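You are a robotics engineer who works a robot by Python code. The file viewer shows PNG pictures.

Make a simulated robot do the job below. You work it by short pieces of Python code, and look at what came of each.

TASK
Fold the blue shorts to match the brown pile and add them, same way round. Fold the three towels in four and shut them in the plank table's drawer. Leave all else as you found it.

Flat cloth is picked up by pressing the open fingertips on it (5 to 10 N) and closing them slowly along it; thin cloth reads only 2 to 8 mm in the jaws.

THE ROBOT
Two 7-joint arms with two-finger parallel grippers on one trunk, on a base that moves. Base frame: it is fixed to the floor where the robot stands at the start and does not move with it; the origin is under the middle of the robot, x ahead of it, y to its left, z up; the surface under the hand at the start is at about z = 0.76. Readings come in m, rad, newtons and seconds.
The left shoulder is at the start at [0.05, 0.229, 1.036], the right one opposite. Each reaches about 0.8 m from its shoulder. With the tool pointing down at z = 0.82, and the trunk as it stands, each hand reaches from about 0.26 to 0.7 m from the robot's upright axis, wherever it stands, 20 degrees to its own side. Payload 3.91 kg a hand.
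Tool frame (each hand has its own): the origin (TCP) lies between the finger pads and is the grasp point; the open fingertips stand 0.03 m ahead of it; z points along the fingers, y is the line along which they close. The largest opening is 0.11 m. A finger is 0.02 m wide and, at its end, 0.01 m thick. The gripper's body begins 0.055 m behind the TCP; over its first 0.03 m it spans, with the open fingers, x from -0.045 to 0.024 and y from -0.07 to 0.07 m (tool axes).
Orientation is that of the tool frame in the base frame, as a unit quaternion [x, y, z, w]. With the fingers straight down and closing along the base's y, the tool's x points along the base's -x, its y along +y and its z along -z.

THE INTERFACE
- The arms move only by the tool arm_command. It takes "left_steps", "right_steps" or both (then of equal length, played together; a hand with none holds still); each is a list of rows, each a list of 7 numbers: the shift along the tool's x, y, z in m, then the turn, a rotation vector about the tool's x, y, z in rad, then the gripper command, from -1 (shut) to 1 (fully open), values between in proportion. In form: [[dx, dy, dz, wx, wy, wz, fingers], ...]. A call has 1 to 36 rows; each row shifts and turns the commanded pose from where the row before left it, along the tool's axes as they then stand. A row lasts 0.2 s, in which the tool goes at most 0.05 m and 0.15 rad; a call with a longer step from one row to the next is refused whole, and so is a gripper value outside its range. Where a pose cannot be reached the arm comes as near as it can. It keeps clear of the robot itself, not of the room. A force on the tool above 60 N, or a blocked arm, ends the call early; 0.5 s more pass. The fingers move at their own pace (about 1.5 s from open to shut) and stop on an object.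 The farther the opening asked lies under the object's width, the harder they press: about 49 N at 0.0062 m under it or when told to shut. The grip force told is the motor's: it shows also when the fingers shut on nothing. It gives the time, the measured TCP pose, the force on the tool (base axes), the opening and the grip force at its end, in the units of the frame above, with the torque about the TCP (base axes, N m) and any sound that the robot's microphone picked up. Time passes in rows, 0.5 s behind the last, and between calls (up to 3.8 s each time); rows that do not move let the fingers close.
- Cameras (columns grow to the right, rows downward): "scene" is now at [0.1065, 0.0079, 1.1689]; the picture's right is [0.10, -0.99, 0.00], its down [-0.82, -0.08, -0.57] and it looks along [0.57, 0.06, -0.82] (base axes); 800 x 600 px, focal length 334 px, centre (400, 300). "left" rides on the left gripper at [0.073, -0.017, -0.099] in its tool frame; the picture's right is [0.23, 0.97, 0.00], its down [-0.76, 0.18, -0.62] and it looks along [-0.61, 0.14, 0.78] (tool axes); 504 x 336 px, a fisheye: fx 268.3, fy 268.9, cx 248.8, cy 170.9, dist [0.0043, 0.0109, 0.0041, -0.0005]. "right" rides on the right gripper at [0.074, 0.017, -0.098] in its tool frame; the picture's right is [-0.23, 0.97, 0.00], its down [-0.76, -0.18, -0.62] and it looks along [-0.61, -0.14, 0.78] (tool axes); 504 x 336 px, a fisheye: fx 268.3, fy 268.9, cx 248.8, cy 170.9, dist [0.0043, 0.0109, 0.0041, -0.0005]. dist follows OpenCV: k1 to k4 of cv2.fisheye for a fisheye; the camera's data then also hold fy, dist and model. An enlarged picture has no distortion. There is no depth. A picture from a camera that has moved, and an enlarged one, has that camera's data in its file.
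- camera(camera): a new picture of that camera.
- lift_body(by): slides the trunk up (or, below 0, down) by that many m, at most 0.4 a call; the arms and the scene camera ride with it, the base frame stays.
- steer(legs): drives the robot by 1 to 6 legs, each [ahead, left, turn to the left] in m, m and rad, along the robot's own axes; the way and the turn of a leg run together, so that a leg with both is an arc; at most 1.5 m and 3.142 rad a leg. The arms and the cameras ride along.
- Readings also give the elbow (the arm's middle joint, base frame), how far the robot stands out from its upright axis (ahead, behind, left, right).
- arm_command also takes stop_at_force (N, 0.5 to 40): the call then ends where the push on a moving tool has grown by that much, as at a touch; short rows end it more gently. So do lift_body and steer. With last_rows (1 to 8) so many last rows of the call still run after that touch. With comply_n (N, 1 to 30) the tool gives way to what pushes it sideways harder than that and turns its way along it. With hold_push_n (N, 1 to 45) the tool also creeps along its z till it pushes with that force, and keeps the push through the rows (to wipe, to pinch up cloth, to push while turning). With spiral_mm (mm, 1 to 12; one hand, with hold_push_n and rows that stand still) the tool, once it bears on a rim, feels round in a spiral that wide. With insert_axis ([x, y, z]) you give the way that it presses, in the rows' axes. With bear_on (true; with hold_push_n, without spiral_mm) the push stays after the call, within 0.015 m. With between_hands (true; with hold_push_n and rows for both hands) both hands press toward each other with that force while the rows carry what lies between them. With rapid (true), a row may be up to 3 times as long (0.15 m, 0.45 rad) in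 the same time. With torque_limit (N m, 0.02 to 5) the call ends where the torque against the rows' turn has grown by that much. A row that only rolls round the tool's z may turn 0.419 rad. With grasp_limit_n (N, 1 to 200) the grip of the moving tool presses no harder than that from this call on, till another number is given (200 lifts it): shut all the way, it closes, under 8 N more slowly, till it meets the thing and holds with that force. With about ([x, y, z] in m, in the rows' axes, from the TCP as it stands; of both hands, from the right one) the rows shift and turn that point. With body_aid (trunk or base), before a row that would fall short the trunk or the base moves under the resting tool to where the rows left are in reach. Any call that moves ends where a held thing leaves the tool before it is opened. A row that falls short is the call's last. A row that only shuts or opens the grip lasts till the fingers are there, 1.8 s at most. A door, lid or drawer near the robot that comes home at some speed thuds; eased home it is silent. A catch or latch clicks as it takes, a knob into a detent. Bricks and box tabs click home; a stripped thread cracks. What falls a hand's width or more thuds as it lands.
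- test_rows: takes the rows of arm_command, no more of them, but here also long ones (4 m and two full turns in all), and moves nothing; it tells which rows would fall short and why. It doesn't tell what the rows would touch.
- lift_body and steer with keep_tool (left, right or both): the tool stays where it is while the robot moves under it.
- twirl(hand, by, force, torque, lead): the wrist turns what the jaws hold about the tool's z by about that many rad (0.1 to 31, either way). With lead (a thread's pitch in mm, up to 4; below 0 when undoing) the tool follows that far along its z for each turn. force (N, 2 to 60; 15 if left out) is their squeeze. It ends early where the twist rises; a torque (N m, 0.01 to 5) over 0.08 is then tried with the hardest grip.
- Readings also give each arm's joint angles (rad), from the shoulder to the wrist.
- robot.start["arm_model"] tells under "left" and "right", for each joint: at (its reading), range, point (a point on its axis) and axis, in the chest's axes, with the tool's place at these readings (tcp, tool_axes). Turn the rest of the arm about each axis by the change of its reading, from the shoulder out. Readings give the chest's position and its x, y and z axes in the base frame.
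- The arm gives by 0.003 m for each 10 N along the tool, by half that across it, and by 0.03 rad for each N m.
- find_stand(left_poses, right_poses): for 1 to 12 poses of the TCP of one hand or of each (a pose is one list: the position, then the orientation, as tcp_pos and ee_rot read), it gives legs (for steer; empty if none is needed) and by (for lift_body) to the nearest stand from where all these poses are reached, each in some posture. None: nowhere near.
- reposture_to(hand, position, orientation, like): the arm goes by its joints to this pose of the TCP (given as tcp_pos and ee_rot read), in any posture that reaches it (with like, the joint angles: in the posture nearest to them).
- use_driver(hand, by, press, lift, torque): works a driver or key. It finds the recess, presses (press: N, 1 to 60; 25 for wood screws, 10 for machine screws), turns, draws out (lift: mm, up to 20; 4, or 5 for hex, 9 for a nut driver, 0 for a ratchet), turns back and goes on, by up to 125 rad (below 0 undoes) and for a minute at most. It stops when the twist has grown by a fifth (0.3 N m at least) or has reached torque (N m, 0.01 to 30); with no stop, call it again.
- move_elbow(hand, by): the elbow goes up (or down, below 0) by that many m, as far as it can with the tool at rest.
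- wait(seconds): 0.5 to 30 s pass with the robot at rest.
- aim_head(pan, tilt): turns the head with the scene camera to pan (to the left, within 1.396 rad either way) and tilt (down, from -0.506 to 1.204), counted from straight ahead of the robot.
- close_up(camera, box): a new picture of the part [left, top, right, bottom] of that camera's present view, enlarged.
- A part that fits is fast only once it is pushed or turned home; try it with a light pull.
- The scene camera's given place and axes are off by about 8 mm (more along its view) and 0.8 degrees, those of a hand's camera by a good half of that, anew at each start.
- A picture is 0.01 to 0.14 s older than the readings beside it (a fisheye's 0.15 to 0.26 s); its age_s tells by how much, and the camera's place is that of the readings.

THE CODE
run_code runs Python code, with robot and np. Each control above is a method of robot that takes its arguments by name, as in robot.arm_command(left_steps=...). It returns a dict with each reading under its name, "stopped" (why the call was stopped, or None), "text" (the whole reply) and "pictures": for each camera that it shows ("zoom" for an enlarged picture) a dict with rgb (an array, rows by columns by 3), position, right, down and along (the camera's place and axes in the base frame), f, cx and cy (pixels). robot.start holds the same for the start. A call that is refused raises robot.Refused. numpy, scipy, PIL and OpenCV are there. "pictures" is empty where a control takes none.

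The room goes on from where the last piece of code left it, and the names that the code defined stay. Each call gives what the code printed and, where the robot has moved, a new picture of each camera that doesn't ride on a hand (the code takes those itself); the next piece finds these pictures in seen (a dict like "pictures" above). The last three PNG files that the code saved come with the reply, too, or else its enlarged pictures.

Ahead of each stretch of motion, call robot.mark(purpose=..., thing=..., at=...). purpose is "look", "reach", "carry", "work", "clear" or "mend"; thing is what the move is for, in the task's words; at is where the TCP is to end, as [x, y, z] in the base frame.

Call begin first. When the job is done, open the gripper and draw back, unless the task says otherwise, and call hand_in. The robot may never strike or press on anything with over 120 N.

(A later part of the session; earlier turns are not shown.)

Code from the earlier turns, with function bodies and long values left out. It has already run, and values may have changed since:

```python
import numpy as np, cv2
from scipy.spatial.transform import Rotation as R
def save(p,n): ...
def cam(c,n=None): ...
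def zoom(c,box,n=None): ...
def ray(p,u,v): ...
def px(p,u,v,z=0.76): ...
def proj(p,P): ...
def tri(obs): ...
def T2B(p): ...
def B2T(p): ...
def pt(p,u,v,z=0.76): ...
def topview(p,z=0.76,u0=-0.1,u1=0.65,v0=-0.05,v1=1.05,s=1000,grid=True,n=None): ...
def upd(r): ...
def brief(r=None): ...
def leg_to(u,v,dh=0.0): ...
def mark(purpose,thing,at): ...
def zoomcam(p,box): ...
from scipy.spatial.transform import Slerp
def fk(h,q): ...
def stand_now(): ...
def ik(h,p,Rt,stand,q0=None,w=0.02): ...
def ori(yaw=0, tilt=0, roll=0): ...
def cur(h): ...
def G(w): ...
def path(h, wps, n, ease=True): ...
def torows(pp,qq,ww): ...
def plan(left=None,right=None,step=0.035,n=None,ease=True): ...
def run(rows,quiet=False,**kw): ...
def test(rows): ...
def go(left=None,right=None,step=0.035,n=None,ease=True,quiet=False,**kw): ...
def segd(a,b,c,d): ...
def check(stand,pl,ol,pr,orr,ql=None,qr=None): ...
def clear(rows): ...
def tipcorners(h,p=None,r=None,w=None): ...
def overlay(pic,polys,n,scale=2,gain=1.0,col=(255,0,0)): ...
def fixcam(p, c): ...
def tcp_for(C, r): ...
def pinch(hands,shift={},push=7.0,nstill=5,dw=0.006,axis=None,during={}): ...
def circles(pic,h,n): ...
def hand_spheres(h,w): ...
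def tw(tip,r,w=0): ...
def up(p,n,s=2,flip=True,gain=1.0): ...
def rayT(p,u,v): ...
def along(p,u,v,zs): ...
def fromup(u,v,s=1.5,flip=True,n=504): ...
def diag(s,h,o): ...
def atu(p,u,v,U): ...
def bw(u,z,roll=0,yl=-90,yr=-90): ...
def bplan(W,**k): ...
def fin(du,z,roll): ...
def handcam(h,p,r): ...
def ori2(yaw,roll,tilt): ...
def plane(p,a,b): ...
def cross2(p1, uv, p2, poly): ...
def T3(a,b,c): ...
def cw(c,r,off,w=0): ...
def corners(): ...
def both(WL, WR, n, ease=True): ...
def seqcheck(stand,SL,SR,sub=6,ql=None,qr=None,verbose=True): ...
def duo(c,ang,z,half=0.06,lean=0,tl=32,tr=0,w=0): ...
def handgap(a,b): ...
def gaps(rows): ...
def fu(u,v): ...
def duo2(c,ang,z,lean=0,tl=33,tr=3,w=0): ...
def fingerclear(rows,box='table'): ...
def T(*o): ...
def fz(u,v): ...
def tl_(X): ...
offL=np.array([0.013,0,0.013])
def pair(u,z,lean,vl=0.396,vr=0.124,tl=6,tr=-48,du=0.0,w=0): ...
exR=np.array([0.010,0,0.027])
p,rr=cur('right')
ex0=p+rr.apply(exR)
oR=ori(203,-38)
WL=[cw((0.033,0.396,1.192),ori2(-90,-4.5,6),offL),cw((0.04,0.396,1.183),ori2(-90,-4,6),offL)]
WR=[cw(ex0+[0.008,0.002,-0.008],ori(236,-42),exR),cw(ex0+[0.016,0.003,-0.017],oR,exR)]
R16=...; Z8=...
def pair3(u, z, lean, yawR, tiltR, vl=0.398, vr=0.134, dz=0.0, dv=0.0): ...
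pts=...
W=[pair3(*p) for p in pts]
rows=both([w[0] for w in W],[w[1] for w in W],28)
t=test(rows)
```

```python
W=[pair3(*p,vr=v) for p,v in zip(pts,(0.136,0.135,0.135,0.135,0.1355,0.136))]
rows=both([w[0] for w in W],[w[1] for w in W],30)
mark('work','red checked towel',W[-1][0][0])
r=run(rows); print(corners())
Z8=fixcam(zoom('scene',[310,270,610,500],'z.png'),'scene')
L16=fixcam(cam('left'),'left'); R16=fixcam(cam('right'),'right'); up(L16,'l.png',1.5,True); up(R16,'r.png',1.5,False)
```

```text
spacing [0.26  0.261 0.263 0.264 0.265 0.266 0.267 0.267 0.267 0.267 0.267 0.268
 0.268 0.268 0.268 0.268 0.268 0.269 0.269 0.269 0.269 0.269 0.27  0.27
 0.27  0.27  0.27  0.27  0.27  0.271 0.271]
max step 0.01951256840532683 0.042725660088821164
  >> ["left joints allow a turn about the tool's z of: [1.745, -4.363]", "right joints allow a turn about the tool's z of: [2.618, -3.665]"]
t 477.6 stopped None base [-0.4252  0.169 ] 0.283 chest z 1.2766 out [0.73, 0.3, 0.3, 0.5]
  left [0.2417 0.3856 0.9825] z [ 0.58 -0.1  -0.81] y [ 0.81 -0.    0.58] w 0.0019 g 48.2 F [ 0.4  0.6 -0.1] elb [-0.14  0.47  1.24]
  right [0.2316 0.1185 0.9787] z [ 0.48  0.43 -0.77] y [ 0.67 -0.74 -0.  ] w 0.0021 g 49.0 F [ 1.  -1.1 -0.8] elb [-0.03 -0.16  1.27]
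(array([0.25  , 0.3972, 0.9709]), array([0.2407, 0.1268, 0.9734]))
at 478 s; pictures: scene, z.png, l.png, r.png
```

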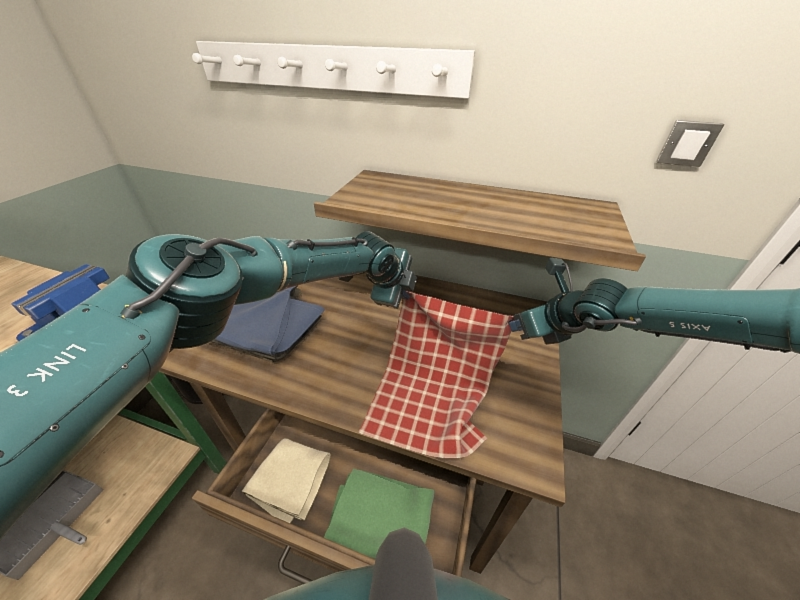

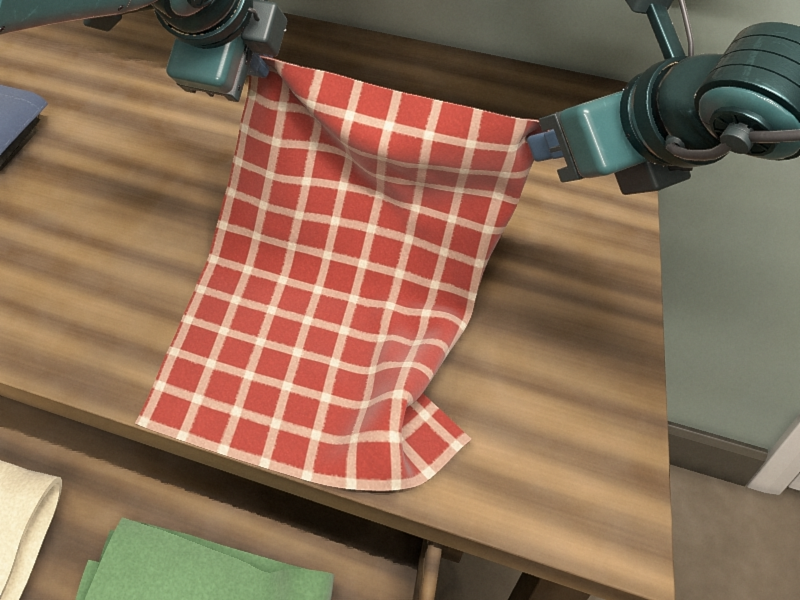

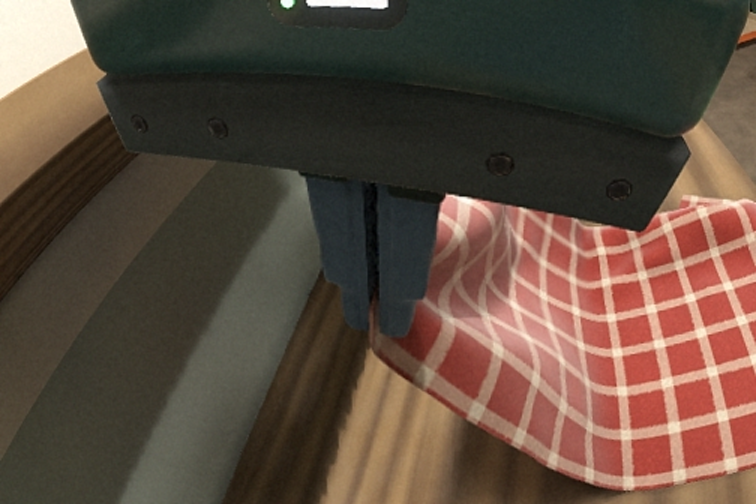

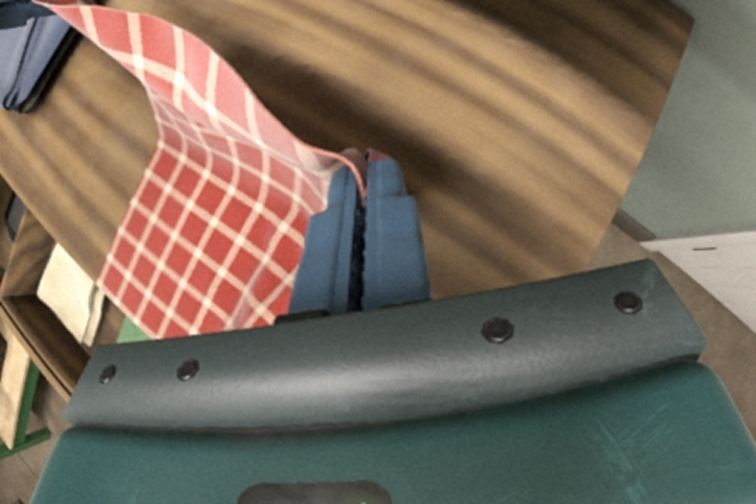

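```python
print([pt(Z8,*uv,0.765) for uv in[(136,423),(310,482),(400,490),(471,438)]])
W=[pair3(0.268,1.008,39,222,-42,vr=0.136)]
rows=both([w[0] for w in W],[w[1] for w in W],6); clear(rows); t=test(rows)
if 'every row' in t:
    mark('work','red checked towel',W[-1][0][0])
    r=run(rows); print(corners())
    Z8=fixcam(zoom('scene',[310,270,610,500],'z.png'),'scene')
```

```text
[array([0.011, 0.405, 0.765]), array([0.0103, 0.2584, 0.765 ]), array([0.0267, 0.1915, 0.765 ]), array([0.0866, 0.1454, 0.765 ])]
spacing [0.271 0.271 0.271 0.271 0.271 0.271 0.271]
max step 0.008212498272368496 0.01242335087095072
left {'shelf': (0.041, 5), 'lip': (0.041, 5)} lowest tip 0.956
right {'shelf': (0.037, 5), 'lip': (0.037, 5)} lowest tip 0.954
test 6 rows: every row is in reach
  >> ["left joints allow a turn about the tool's z of: [1.745, -4.363]", "right joints allow a turn about the tool's z of: [2.618, -3.316]"]
t 479.8 stopped None base [-0.4252  0.169 ] 0.283 chest z 1.2766 out [0.74, 0.3, 0.3, 0.5]
  left [0.2586 0.387  1.0195] z [ 0.63 -0.1  -0.77] y [0.77 0.   0.64] w 0.0019 g 48.8 F [0.7 0.3 0.1] elb [-0.14  0.48  1.26]
  right [0.2506 0.1198 1.016 ] z [ 0.49  0.44 -0.75] y [ 0.67 -0.74  0.01] w 0.0021 g 49.3 F [ 1. -1. -1.] elb [-0.03 -0.16  1.28]
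(array([0.2677, 0.3986, 1.0085]), array([0.2598, 0.1281, 1.011 ]))
at 480 s; pictures: scene, z.png
```

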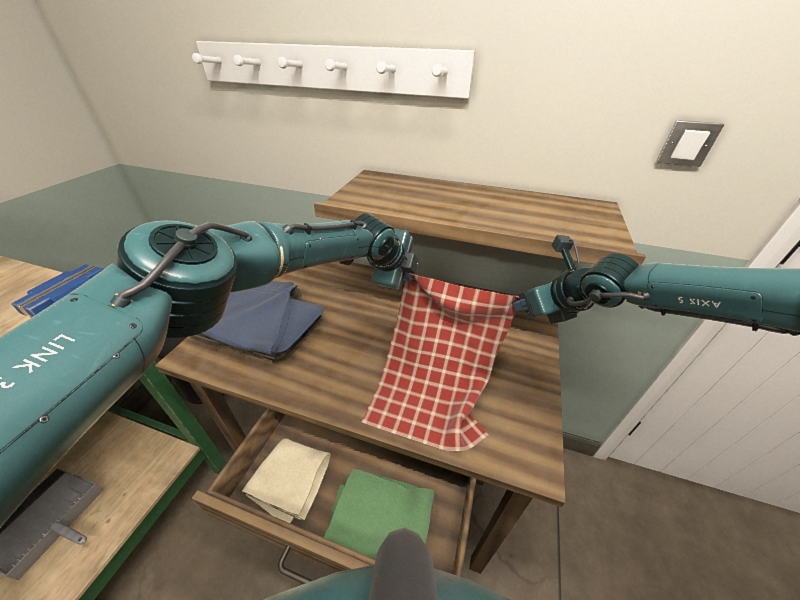

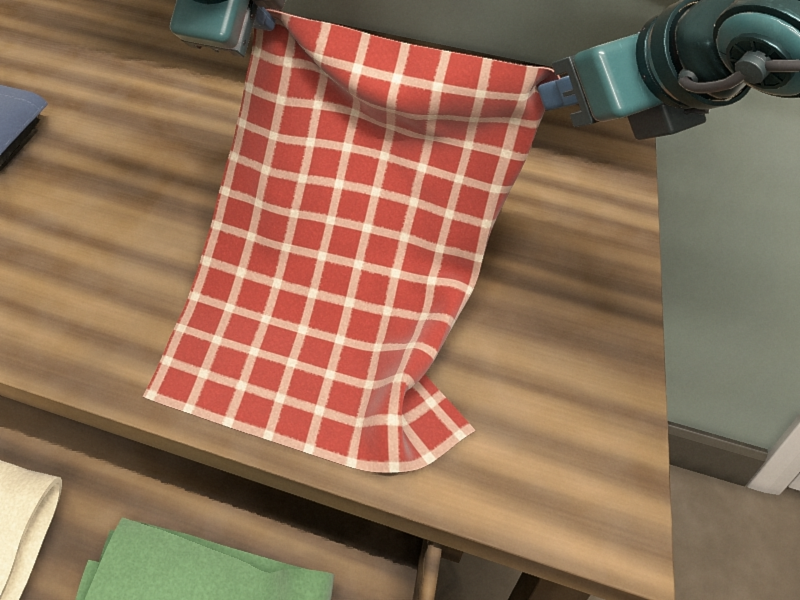

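```python
pts=[(0.215,1.085,32,212,-40,0.136,-0.005),(0.135,1.15,20,195,-38,0.137,-0.02),(0.06,1.195,10,176,-34,0.139,-0.04)]
W=[pair3(u,z,l,y,t_,vr=v,dv=dv) for u,z,l,y,t_,v,dv in pts]
rows=both([w[0] for w in W],[w[1] for w in W],16); clear(rows); t=test(rows); g=gaps(rows)
if 'every row' in t:
    mark('mend','red checked towel',W[-1][0][0])
    r=run(rows); print(corners())
    Z8=fixcam(zoom('scene',[320,220,680,500],'z.png'),'scene')
    L16=fixcam(cam('left'),'left'); R16=fixcam(cam('right'),'right'); up(L16,'l.png',1.5,True); up(R16,'r.png',1.5,False)
```

```text
spacing [0.271 0.271 0.271 0.27  0.27  0.269 0.269 0.268 0.267 0.266 0.265 0.264
 0.262 0.261 0.26  0.259 0.258]
max step 0.025125045072413216 0.07167965678468512
left {'shelf': (0.045, 0), 'lip': (0.045, 0)} lowest tip 0.999
right {'shelf': (0.042, 0), 'lip': (0.042, 0)} lowest tip 0.997
test 16 rows: every row is in reach
hand gaps [0.197, 0.195, 0.193, 0.191, 0.188, 0.185, 0.18, 0.176, 0.171, 0.167, 0.163, 0.159, 0.156, 0.154, 0.151, 0.15]
  >> ["left joints allow a turn about the tool's z of: [2.094, -4.189]", "right joints allow a turn about the tool's z of: [1.222, -4.712]"]
t 483.7 stopped None base [-0.4253  0.169 ] 0.283 chest z 1.277 out [0.56, 0.3, 0.37, 0.51]
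  left [0.0567 0.3465 1.2097] z [ 0.17 -0.11 -0.98] y [0.98 0.   0.17] w 0.0019 g 48.9 F [ 0.3  0.6 -0.5] elb [-0.22  0.55  1.43]
  right [0.0368 0.0999 1.2058] z [ 0.56 -0.04 -0.83] y [-0.07 -1.   -0.  ] w 0.0021 g 49.2 F [ 1.1 -0.7 -0.1] elb [-0.08 -0.19  1.4 ]
(array([0.0592, 0.3581, 1.1956]), array([0.0484, 0.099 , 1.1992]))
at 486 s; pictures: scene, z.png, l.png, r.png
```

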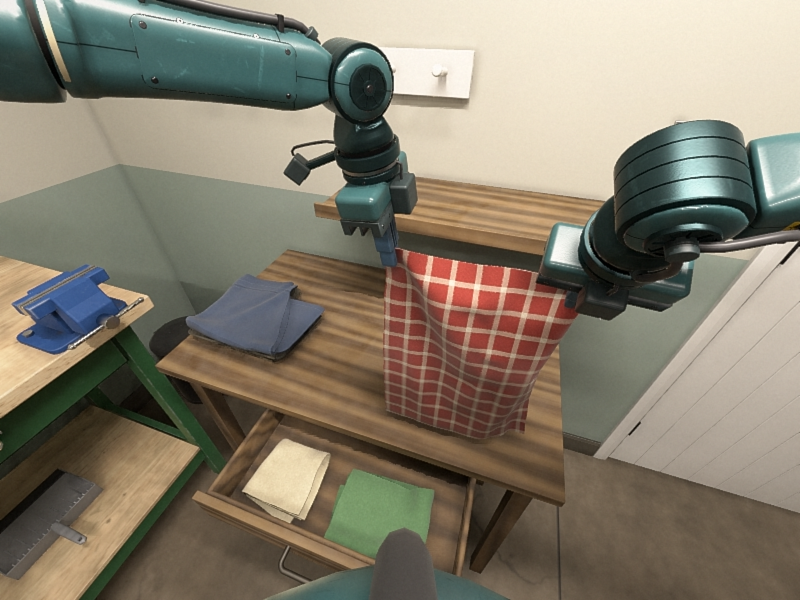

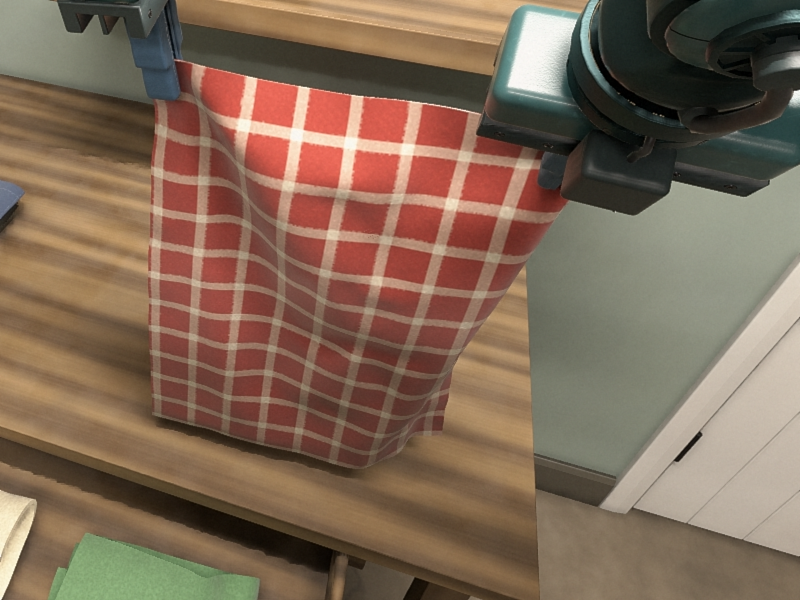

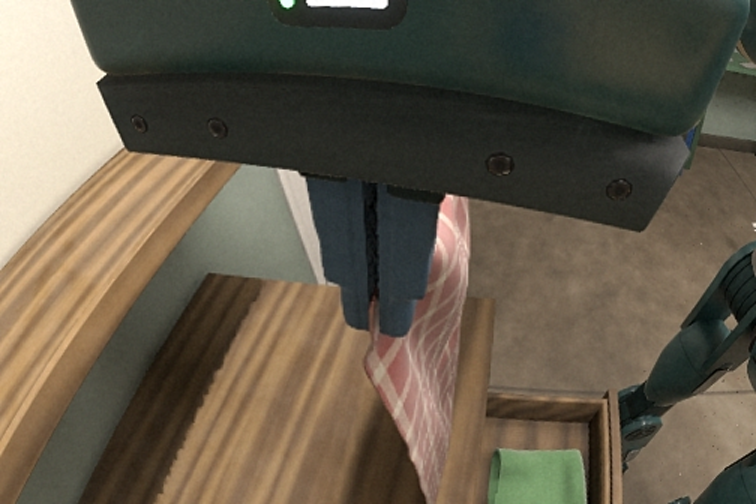

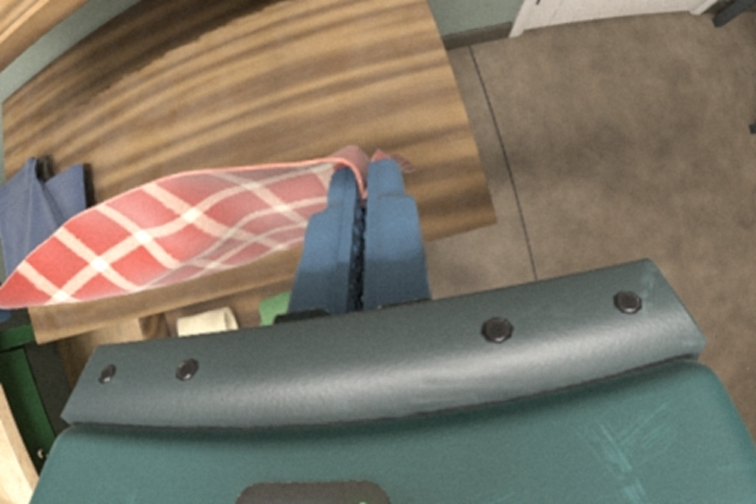

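```python
print(T((Z8,443,430),(R16,414/1.5,169/1.5)), [pt(Z8,*uv,0.80) for uv in[(154,414),(270,447),(358,468),(443,430)]])
mark('mend','red checked towel',[0.0,0.35,1.21])
r=robot.steer(legs=[leg_to(-0.478,0.169,stand_now()[2])]); upd(r); print(r['stopped']); brief()
pts=[(-0.022,1.178,4,178,-26,-0.055),(-0.015,1.150,5,180,-26,-0.06),(0.045,1.146,10,184,-30,-0.05),(0.105,1.135,20,190,-34,-0.03),(0.16,1.104,30,197,-38,-0.022),(0.21,1.062,40,205,-42,-0.02)]
W=[pair3(u,z,l,y,t_,vr=0.138,dv=dv) for u,z,l,y,t_,dv in pts]
rows=both([w[0] for w in W],[w[1] for w in W],30); clear(rows); t=test(rows)
pts2=pts+[(0.238,1.015,46,213,-45,-0.02),(0.25,0.97,50,220,-47,-0.02)]
W2=[pair3(u,z,l,y,t_,vr=0.137,dv=dv) for u,z,l,y,t_,dv in pts2]
rows2=both([w[0] for w in W2],[w[1] for w in W2],36); clear(rows2); t=test(rows2)
```

```text
(array([0.0917, 0.0893, 0.8458]), [0.0087, 0.0087]) [array([0.0512, 0.3595, 0.8   ]), array([0.0544, 0.2433, 0.8   ]), array([0.0606, 0.1613, 0.8   ]), array([0.1261, 0.0889, 0.8   ])]
None
t 488.0 stopped None base [-0.4778  0.1674] 0.28 chest z 1.2769 out [0.56, 0.3, 0.37, 0.51]
  left [0.0048 0.3453 1.2093] z [ 0.18 -0.11 -0.98] y [0.98 0.   0.18] w 0.0019 g 48.8 F [ 0.5  0.7 -0.4] elb [-0.27  0.54  1.43]
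  right [-0.0155  0.0987  1.2053] z [ 0.56 -0.04 -0.83] y [-0.07 -1.   -0.  ] w 0.0021 g 49.0 F [ 1.1 -1.2  0. ] elb [-0.13 -0.19  1.4 ]
spacing [0.259 0.259 0.259 0.26  0.26  0.26  0.26  0.26  0.26  0.26  0.26  0.26
 0.26  0.26  0.261 0.261 0.261 0.261 0.262 0.262 0.263 0.263 0.263 0.264
 0.264 0.264 0.264 0.265 0.265 0.265 0.266]
max step 0.018196948141647514 0.04272566008882116
left {'shelf': (0.11, 29), 'lip': (0.104, 29)} lowest tip 1.043
right {'shelf': (0.118, 29), 'lip': (0.115, 29)} lowest tip 1.040
test 30 rows: every row is in reach
spacing [0.259 0.259 0.26  0.26  0.26  0.261 0.261 0.261 0.261 0.261 0.261 0.261
 0.261 0.262 0.262 0.262 0.262 0.263 0.263 0.264 0.264 0.265 0.265 0.266
 0.266 0.267 0.267 0.267 0.268 0.268 0.269 0.269 0.269 0.269 0.27  0.27
 0.27 ]
max step 0.019088332443813822 0.0474848066553396
left {'shelf': (0.076, 32), 'lip': (0.076, 32)} lowest tip 0.952
right {'shelf': (0.064, 35), 'lip': (0.064, 35)} lowest tip 0.947
test 36 rows: every row is in reach
at 489 s; pictures: scene
```

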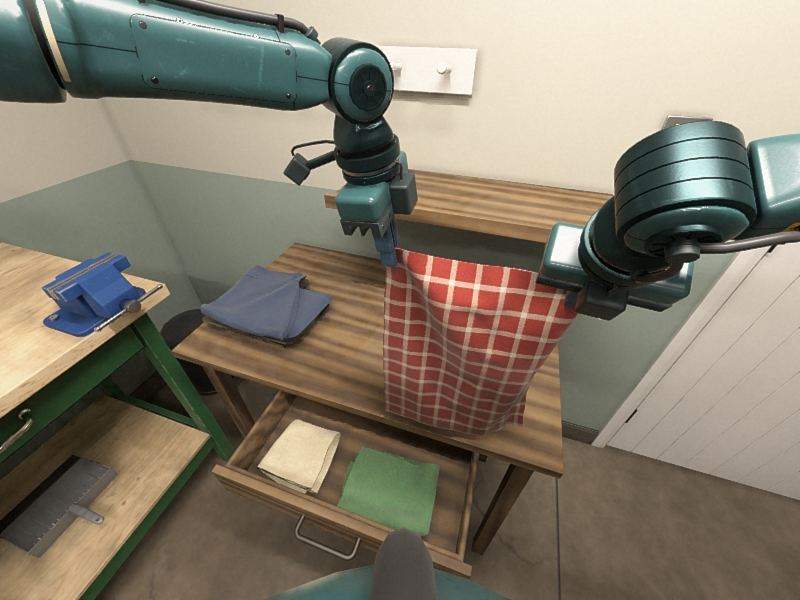

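```python
mark('work','red checked towel',W[-1][0][0])
r=run(rows); print(corners())
Z8=fixcam(zoom('scene',[320,240,620,480],'z.png'),'scene')
print([pt(Z8,*uv,0.765) for uv in[(200,450),(450,500)]])
```

```text
>> ["left joints allow a turn about the tool's z of: [1.92, -4.189]", "right joints allow a turn about the tool's z of: [2.269, -4.189]"]
t 496.1 stopped None base [-0.478   0.1673] 0.28 chest z 1.2768 out [0.74, 0.3, 0.3, 0.51]
  left [0.2008 0.3662 1.0731] z [ 0.64 -0.1  -0.76] y [ 0.77 -0.    0.64] w 0.0019 g 49.2 F [ 0.4  0.3 -0.2] elb [-0.19  0.48  1.3 ]
  right [0.1879 0.1073 1.0698] z [ 0.61  0.28 -0.74] y [ 0.42 -0.91  0.  ] w 0.0021 g 49.2 F [ 1.2 -0.9 -0.5] elb [-0.09 -0.18  1.31]
(array([0.21  , 0.3778, 1.0622]), array([0.1992, 0.1125, 1.0649]))
[array([0.0059, 0.3509, 0.765 ]), array([0.0305, 0.138 , 0.765 ])]
at 497 s; pictures: scene, z.png
```

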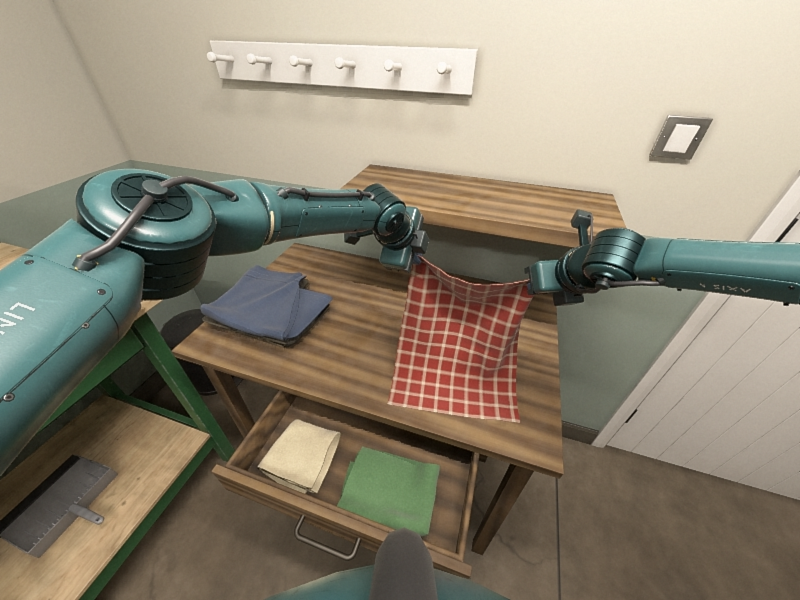

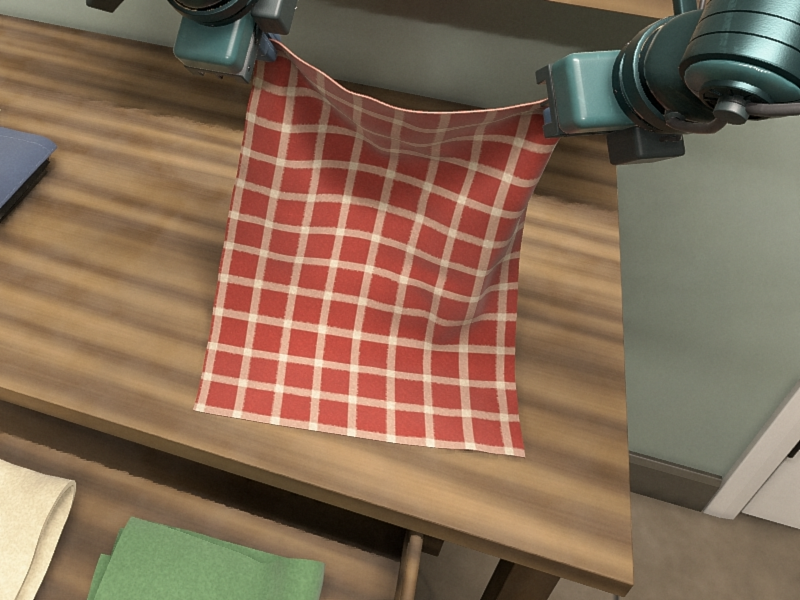

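```python
A=pt(Z8,194,410,0.765); B=pt(Z8,525,456,0.765); print(A,B,np.linalg.norm(A-B),np.degrees(np.arctan2(B[0]-A[0],A[1]-B[1])))
print([pt(Z8,*uv,0.765) for uv in[(209,345),(214,308),(515,385),(515,350),(517,315)]])
L16=fixcam(cam('left'),'left'); R16=fixcam(cam('right'),'right'); up(L16,'l.png',1.5,True); up(R16,'r.png',1.5,False)
p,rr=cur('right'); print(p+rr.apply(exR)); print(corners())
for X in (p+rr.apply([0.009,-0.01,0.03]),):
    d=T2B(X)-Z8['position']; print(Z8['cx']+Z8['f']*(d@Z8['right'])/(d@Z8['along']),Z8['cy']+Z8['f']*(d@Z8['down'])/(d@Z8['along']))
```

```text
[0.0416 0.3697 0.765 ] [0.0922 0.0808 0.765 ] 0.29326581982813854 9.917080512953374
[array([0.1144, 0.381 , 0.765 ]), array([0.1597, 0.3916, 0.765 ]), array([0.1643, 0.0939, 0.765 ]), array([0.2057, 0.0965, 0.765 ]), array([0.2511, 0.0974, 0.765 ])]
[0.211  0.118  1.0565]
(array([0.21  , 0.3778, 1.0622]), array([0.1992, 0.1125, 1.0649]))
559.1052381508649 104.40465079918349
at 497 s; pictures: l.png, r.png
```

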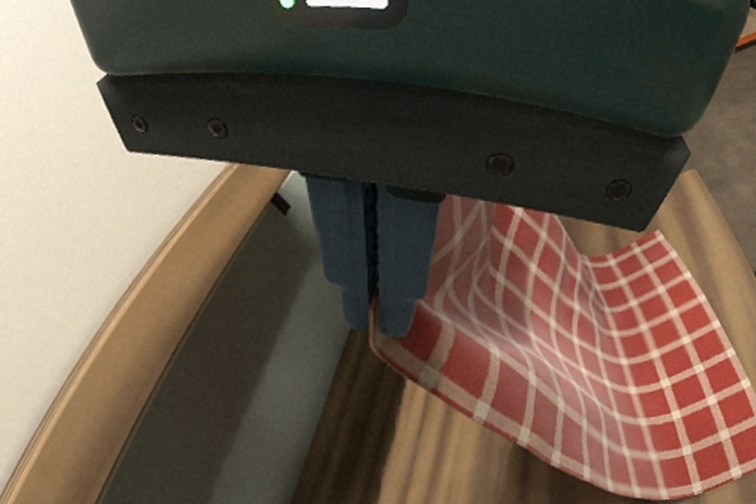

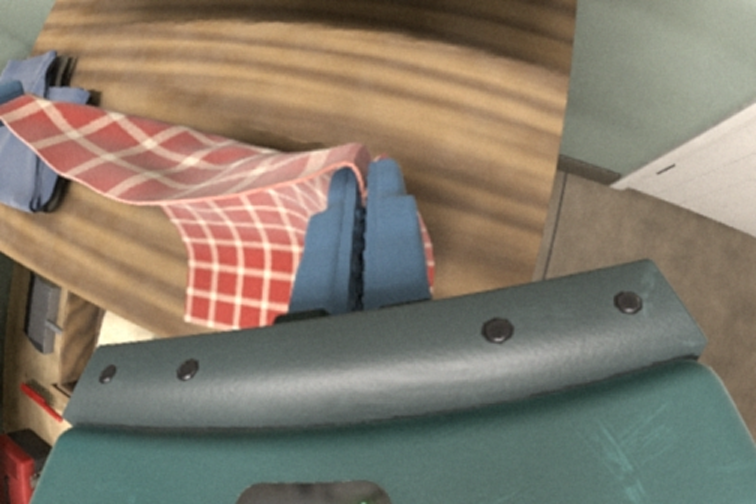

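```python
sk=10.0; av=np.array([np.cos(np.radians(sk)),np.sin(np.radians(sk)),0]); bv=np.array([-av[1],av[0],0])
A0=np.array([0.0416,0.3697,0]); B0=np.array([0.0922,0.0808,0])
def pair4(s,z,lean,oR,bl=0.0,br=0.028,sr=0.0,w=0,zr=-0.006):
    return cw(A0+s*av+bl*bv+[0,0,z],ori2(-90+sk,-lean,6),offL,w), cw(B0+(s+sr)*av+br*bv+[0,0,z+zr],oR,exR,w)
W=[pair4(0.19,1.043,44,ori(212,-47),-0.008,0.021,-0.015),pair4(0.208,1.022,48,ori(220,-54),0.0,0.028)]
rows=both([w[0] for w in W],[w[1] for w in W],8); clear(rows); t=test(rows)
```

```text
spacing [0.265 0.266 0.268 0.269 0.271 0.272 0.272 0.273 0.273]
max step 0.015588005317378088 0.057608168481264425
left {'shelf': (0.074, 7), 'lip': (0.074, 7)} lowest tip 1.003
right {'shelf': (0.026, 7), 'lip': (0.026, 7)} lowest tip 0.998
test 8 rows: every row is in reach
at 497 s; pictures: scene
```

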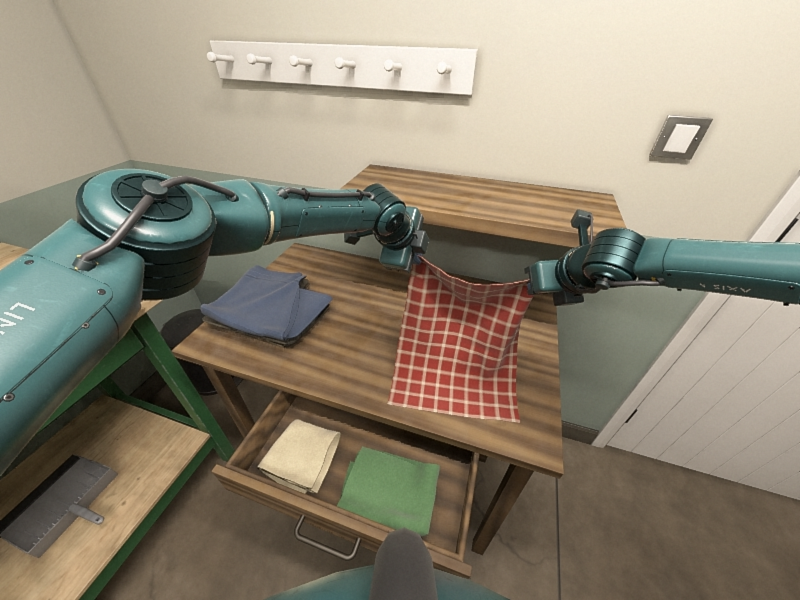

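```python
chk={k:v+[[*map(float,(W[-1][i][1].inv().apply([0,0,-0.013]))),0,0,0,-1]]*5 for i,(k,v) in enumerate(rows.items())}; clear(chk); fingerclear(chk,'shelf')
mark('work','red checked towel',W[-1][0][0]-[0,0,0.065])
r=run(rows)
r=robot.lift_body(by=-0.065); upd(r); print(r['stopped']); brief(); print(corners())
Z8=fixcam(zoom('scene',[320,220,620,460],'z.png'),'scene')
L16=fixcam(cam('left'),'left'); R16=fixcam(cam('right'),'right'); up(L16,'l.png',1.5,True); up(R16,'r.png',1.5,False)
```

```text
left {'shelf': (0.074, 9), 'lip': (0.074, 9)} lowest tip 0.938
right {'shelf': (0.026, 7), 'lip': (0.026, 7)} lowest tip 0.933
left shelf finger clearance 0.065
right shelf finger clearance 0.049
  >> ["left joints allow a turn about the tool's z of: [2.094, -3.84]", "right joints allow a turn about the tool's z of: [4.887, -2.967]"]
t 499.0 stopped None base [-0.478   0.1673] 0.28 chest z 1.2765 out [0.78, 0.3, 0.3, 0.47]
  left [0.237  0.3926 1.0315] z [ 0.75  0.02 -0.66] y [0.66 0.12 0.74] w 0.0019 g 49.5 F [0.4 0.4 0. ] elb [-0.19  0.44  1.24]
  right [0.2704 0.1267 1.0237] z [ 0.62  0.52 -0.58] y [ 0.64 -0.77 -0.01] w 0.0021 g 48.8 F [ 0.7 -0.7 -0.7] elb [-0.07 -0.14  1.25]
None
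t 500.8 stopped None base [-0.4781  0.1674] 0.28 chest z 1.2102 out [0.78, 0.3, 0.3, 0.47]
  left [0.2377 0.393  0.9679] z [ 0.75  0.02 -0.66] y [0.66 0.12 0.74] w 0.0019 g 48.6 F [0.5 0.5 0. ] elb [-0.19  0.44  1.18]
  right [0.2697 0.1271 0.9596] z [ 0.62  0.52 -0.58] y [ 0.64 -0.77 -0.  ] w 0.0021 g 49.1 F [ 1.1 -1.2 -0.3] elb [-0.07 -0.13  1.18]
(array([0.2461, 0.4062, 0.9583]), array([0.2799, 0.1356, 0.9575]))
at 502 s; pictures: scene, z.png, l.png, r.png
```

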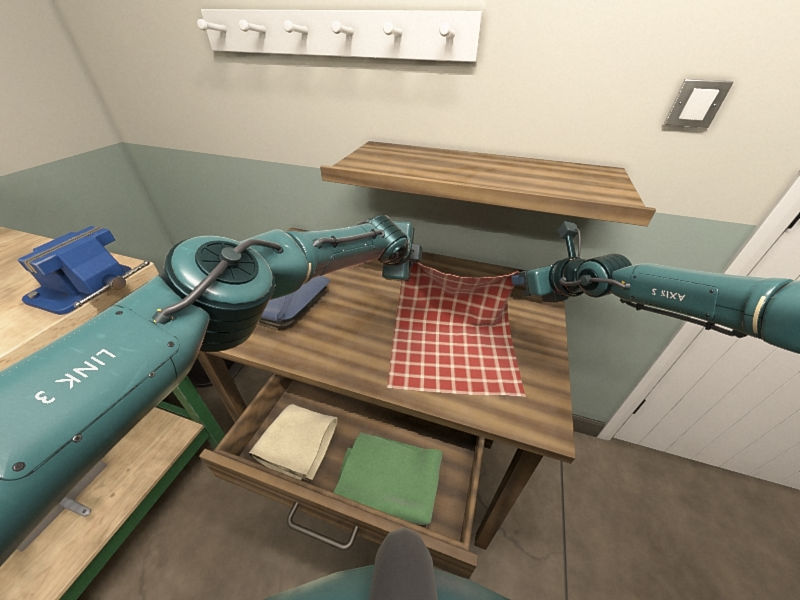

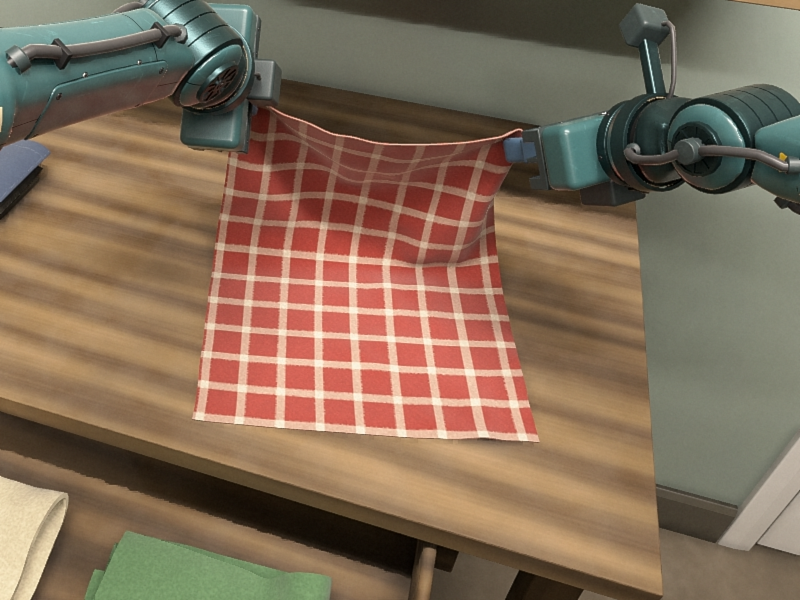

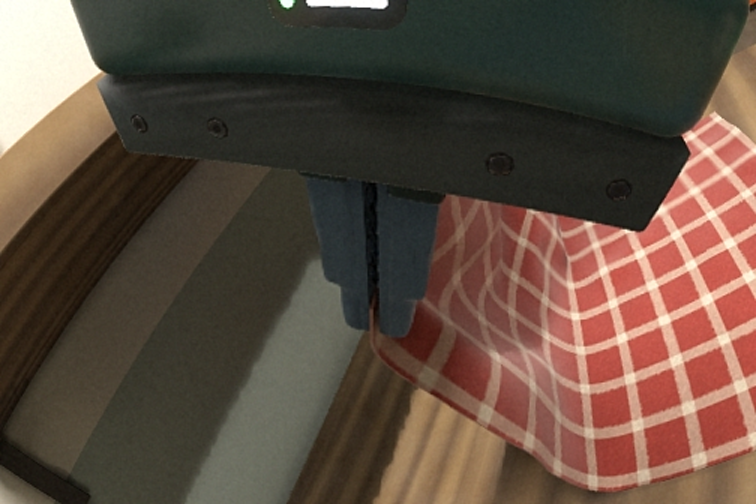

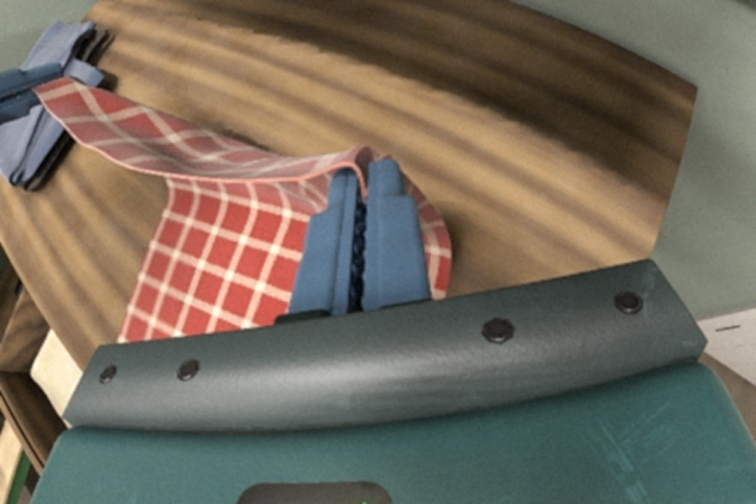

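```python
A=pt(Z8,193,419,0.765); B=pt(Z8,539,441,0.765); print(A,B,np.linalg.norm(A-B),np.degrees(np.arctan2(B[0]-A[0],A[1]-B[1])))
pr_=[(u/1.5,v/1.5) for u,v in [(38,90),(55,115),(75,135),(130,167),(200,179),(270,178),(320,171),(345,166),(358,178),(362,195)]]
E=[cross2(Z8,uv,R16,pr_) for uv in [(275,111),(310,128),(350,141),(400,146),(450,145),(490,139),(515,131)]]
for e in E: print(e)
P=np.array([e[0] for e in E]); print(np.linalg.norm(np.diff(P,axis=0),axis=1).sum(),np.linalg.norm(P[0]-P[-1]))
print('check by hand cams',pt(L16,*fu(715,116),0.765),pt(L16,*fu(600,490),0.765),pt(R16,120/1.5,340/1.5,0.765),pt(R16,445/1.5,296/1.5,0.765))
print([pt(Z8,*uv,0.765) for uv in[(205,328),(209,297),(213,270),(508,315),(503,290),(500,258)]])
```

```text
[0.0388 0.3684 0.765 ] [0.1124 0.0857 0.765 ] 0.292163202091704 14.59070778559849
(array([0.2447, 0.363 , 0.9526]), 0.0001)
(array([0.2406, 0.3292, 0.9447]), 0.0)
(array([0.2428, 0.2928, 0.9373]), 0.0002)
(array([0.2494, 0.2497, 0.9377]), 0.0001)
(array([0.2621, 0.2084, 0.94  ]), 0.0001)
(array([0.2757, 0.1765, 0.9448]), 0.0)
(array([0.2843, 0.1575, 0.952 ]), 0.0)
0.2161163049448278 0.2093066468136862
check by hand cams [0.1208 0.1023 0.765 ] [0.243  0.4168 0.765 ] [0.0782 0.3643 0.765 ] [0.2866 0.1136 0.765 ]
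[array([0.1395, 0.3935, 0.765 ]), array([0.1791, 0.4035, 0.765 ]), array([0.2164, 0.4123, 0.765 ]), array([0.2511, 0.1206, 0.765 ]), array([0.2843, 0.1278, 0.765 ]), array([0.3313, 0.1343, 0.765 ])]
at 502 s; pictures: none, as the robot has not moved
```

```python
sk=14.6; av=np.array([np.cos(np.radians(sk)),np.sin(np.radians(sk)),0]); bv=np.array([-av[1],av[0],0])
A0=np.array([0.039,0.3684,0]); B0=np.array([0.1124,0.0857,0])
oE=ori2(270+sk,-38,-38); sl=Slerp([0,1],R.concatenate([cur('right')[1],oE]))
W=[pair4(0.178,0.925,46,sl(0.25),-0.003,0.022,0.0),pair4(0.125,0.878,44,sl(0.55),-0.001,0.026),pair4(0.066,0.832,42,sl(0.85),0.0,0.029),pair4(0.012,0.794,40,oE,0.0,0.030,zr=-0.003)]
rows=both([w[0] for w in W],[w[1] for w in W],20); clear(rows); t=test(rows); g=gaps(rows)
```

```text
spacing [0.273 0.273 0.273 0.274 0.275 0.275 0.276 0.276 0.276 0.276 0.276 0.276
 0.276 0.275 0.275 0.275 0.275 0.275 0.275 0.275 0.275]
max step 0.0185317133746885 0.09072023867303276
left {'shelf': (0.085, 0), 'table': (0.058, 19), 'lip': (0.085, 0)} lowest tip 0.775
right {'shelf': (0.039, 0), 'table': (0.028, 19), 'lip': (0.039, 0), 'dright': (0.134, 19)} lowest tip 0.773
test 20 rows: every row is in reach
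hand gaps [0.196, 0.197, 0.198, 0.199, 0.201, 0.203, 0.207, 0.211, 0.215, 0.22, 0.225, 0.225, 0.223, 0.222, 0.222, 0.222, 0.221, 0.221, 0.221, 0.221]
at 502 s; pictures: scene
```

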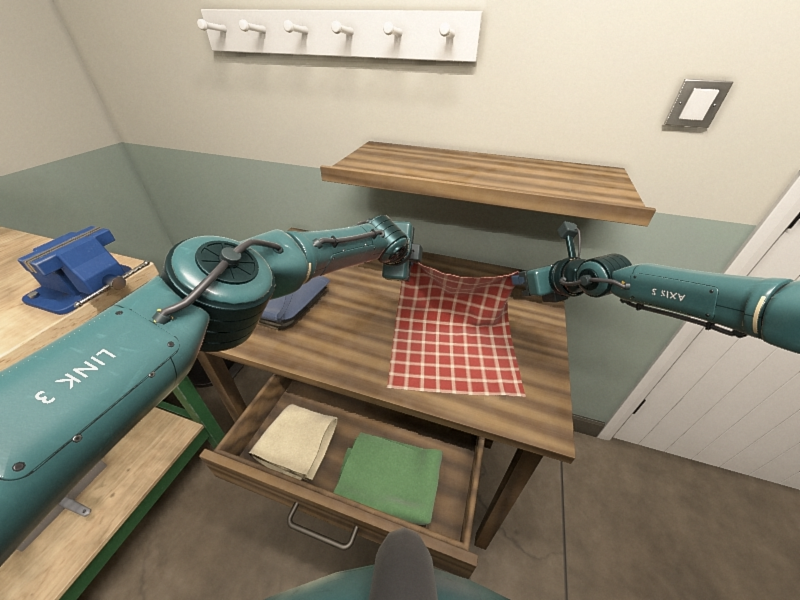

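```python
mark('work','red checked towel',W[-1][0][0])
r=run(rows); print(corners())
Z8=fixcam(zoom('scene',[340,280,580,460],'z.png'),'scene')
L16=fixcam(cam('left'),'left'); R16=fixcam(cam('right'),'right'); up(L16,'l.png',1.5,True); up(R16,'r.png',1.5,False)
```

```text
>> ["left joints allow a turn about the tool's z of: [3.665, -4.014]", "right joints allow a turn about the tool's z of: [6.283, -1.047]"]
t 506.2 stopped None base [-0.4781  0.1674] 0.28 chest z 1.212 out [0.58, 0.3, 0.35, 0.52]
  left [0.0443 0.3572 0.8034] z [ 0.65  0.06 -0.76] y [0.74 0.19 0.65] w 0.0019 g 49.3 F [0.8 0.6 0. ] elb [-0.23  0.53  1.13]
  right [0.1134 0.0907 0.8031] z [ 0.31  0.72 -0.62] y [0.77 0.2  0.61] w 0.0019 g 48.9 F [ 0.5 -1.1 -1.4] elb [-0.16 -0.21  1.05]
(array([0.0504, 0.3707, 0.7925]), array([0.1137, 0.1033, 0.7985]))
at 506 s; pictures: scene, z.png, l.png, r.png
```

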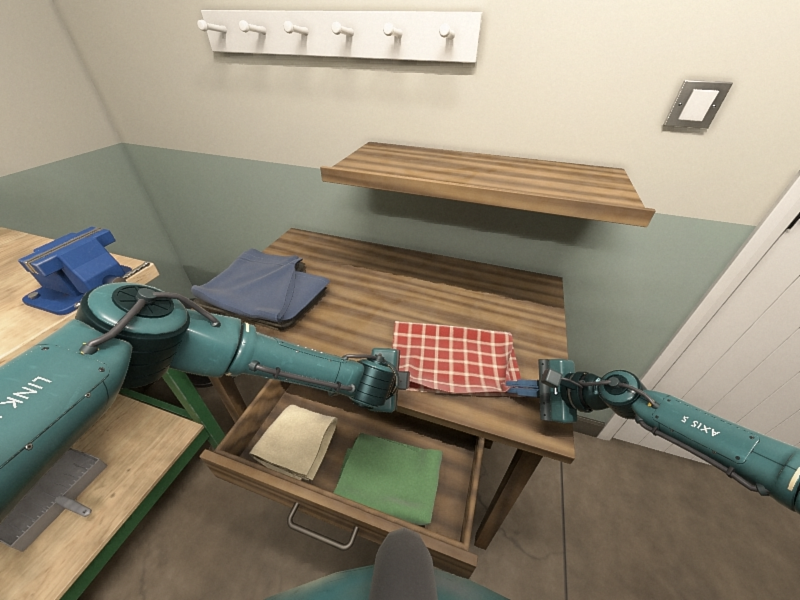

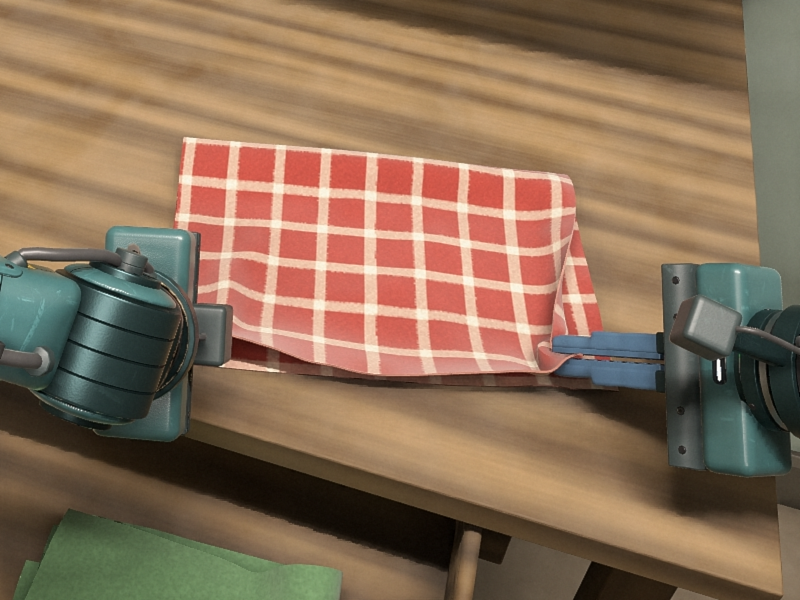

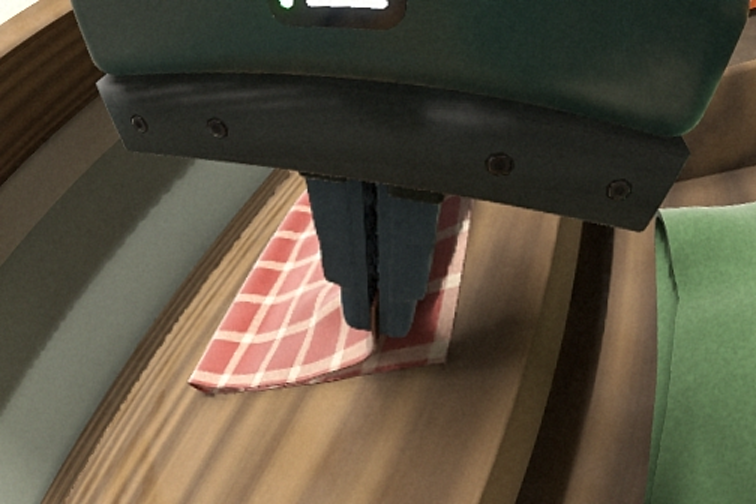

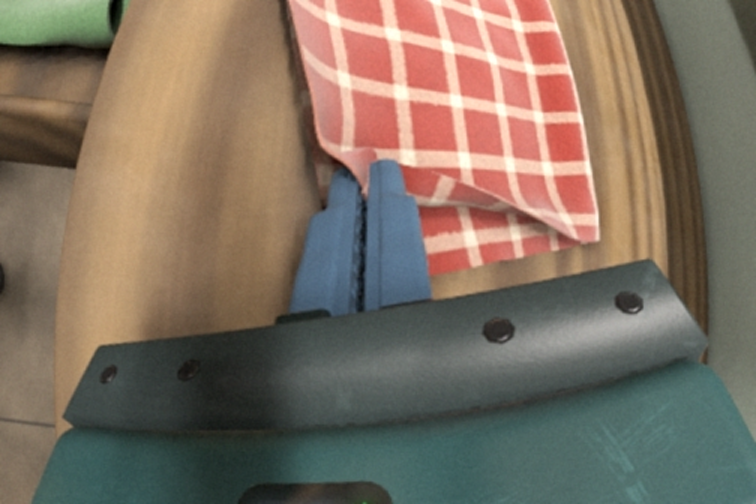

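```python
pl,rl=cur('left'); pr,rr=cur('right')
fl=rl.apply([0,0,1]); fr=rr.apply([0,0,1])
pl1=pl-0.005*av; pr1=pr-0.003*av-0.004*bv
mark('clear','red checked towel',pr1-0.06*fr)
WL=[(pl1+[0,0,0.001],rl,0.0),(pl1+[0,0,0.003],rl,0.012),(pl1+[0,0,0.005],rl,0.02),(pl1-0.012*fl+[0,0,0.005],rl,0.024),(pl1-0.035*fl+[0,0,0.005],rl,0.028),(pl1-0.06*fl+[0,0,0.025],rl,0.034)]
WR=[(pr1+[0,0,0.001],rr,0.0),(pr1+[0,0,0.003],rr,0.012),(pr1+[0,0,0.005]-0.003*bv,rr,0.02),(pr1-0.016*bv+[0,0,0.006],rr,0.024),(pr1-0.04*bv+[0,0,0.012],rr,0.028),(pr1-0.06*fr-0.02*bv+[0,0,0.03],rr,0.034)]
rows=both(WL,WR,12,False); clear(rows); t=test(rows)
if 'every row' in t:
    r=run(rows)
    Z8=fixcam(zoom('scene',[340,280,580,460],'z.png'),'scene')
    L16=fixcam(cam('left'),'left'); R16=fixcam(cam('right'),'right'); up(L16,'l.png',1.5,True); up(R16,'r.png',1.5,False)
```

```text
spacing [0.275 0.278 0.279 0.279 0.279 0.28  0.282 0.287 0.296 0.309 0.323 0.334
 0.342]
max step 0.041754570128294456 0.0
left {'table': (0.059, 0)} lowest tip 0.772
right {'table': (0.029, 0), 'dright': (0.137, 0)} lowest tip 0.772
test 12 rows: every row is in reach
  >> ["left joints allow a turn about the tool's z of: [3.665, -4.014]", "right joints allow a turn about the tool's z of: [6.109, -1.047]"]
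t 509.7 stopped None base [-0.478   0.1675] 0.28 chest z 1.2119 out [0.55, 0.3, 0.38, 0.56]
  left [0.0012 0.3524 0.8744] z [ 0.65  0.06 -0.76] y [0.74 0.2  0.64] w 0.0343 g 0.1 F [ 0.5  0.4 -0.1] elb [-0.23  0.57  1.18]
  right [0.0983 0.0241 0.8698] z [ 0.31  0.72 -0.62] y [0.77 0.2  0.61] w 0.034 g 0.1 F [ 0.4 -1.3 -1.2] elb [-0.19 -0.27  1.1 ]
at 510 s; pictures: scene, z.png, l.png, r.png
```

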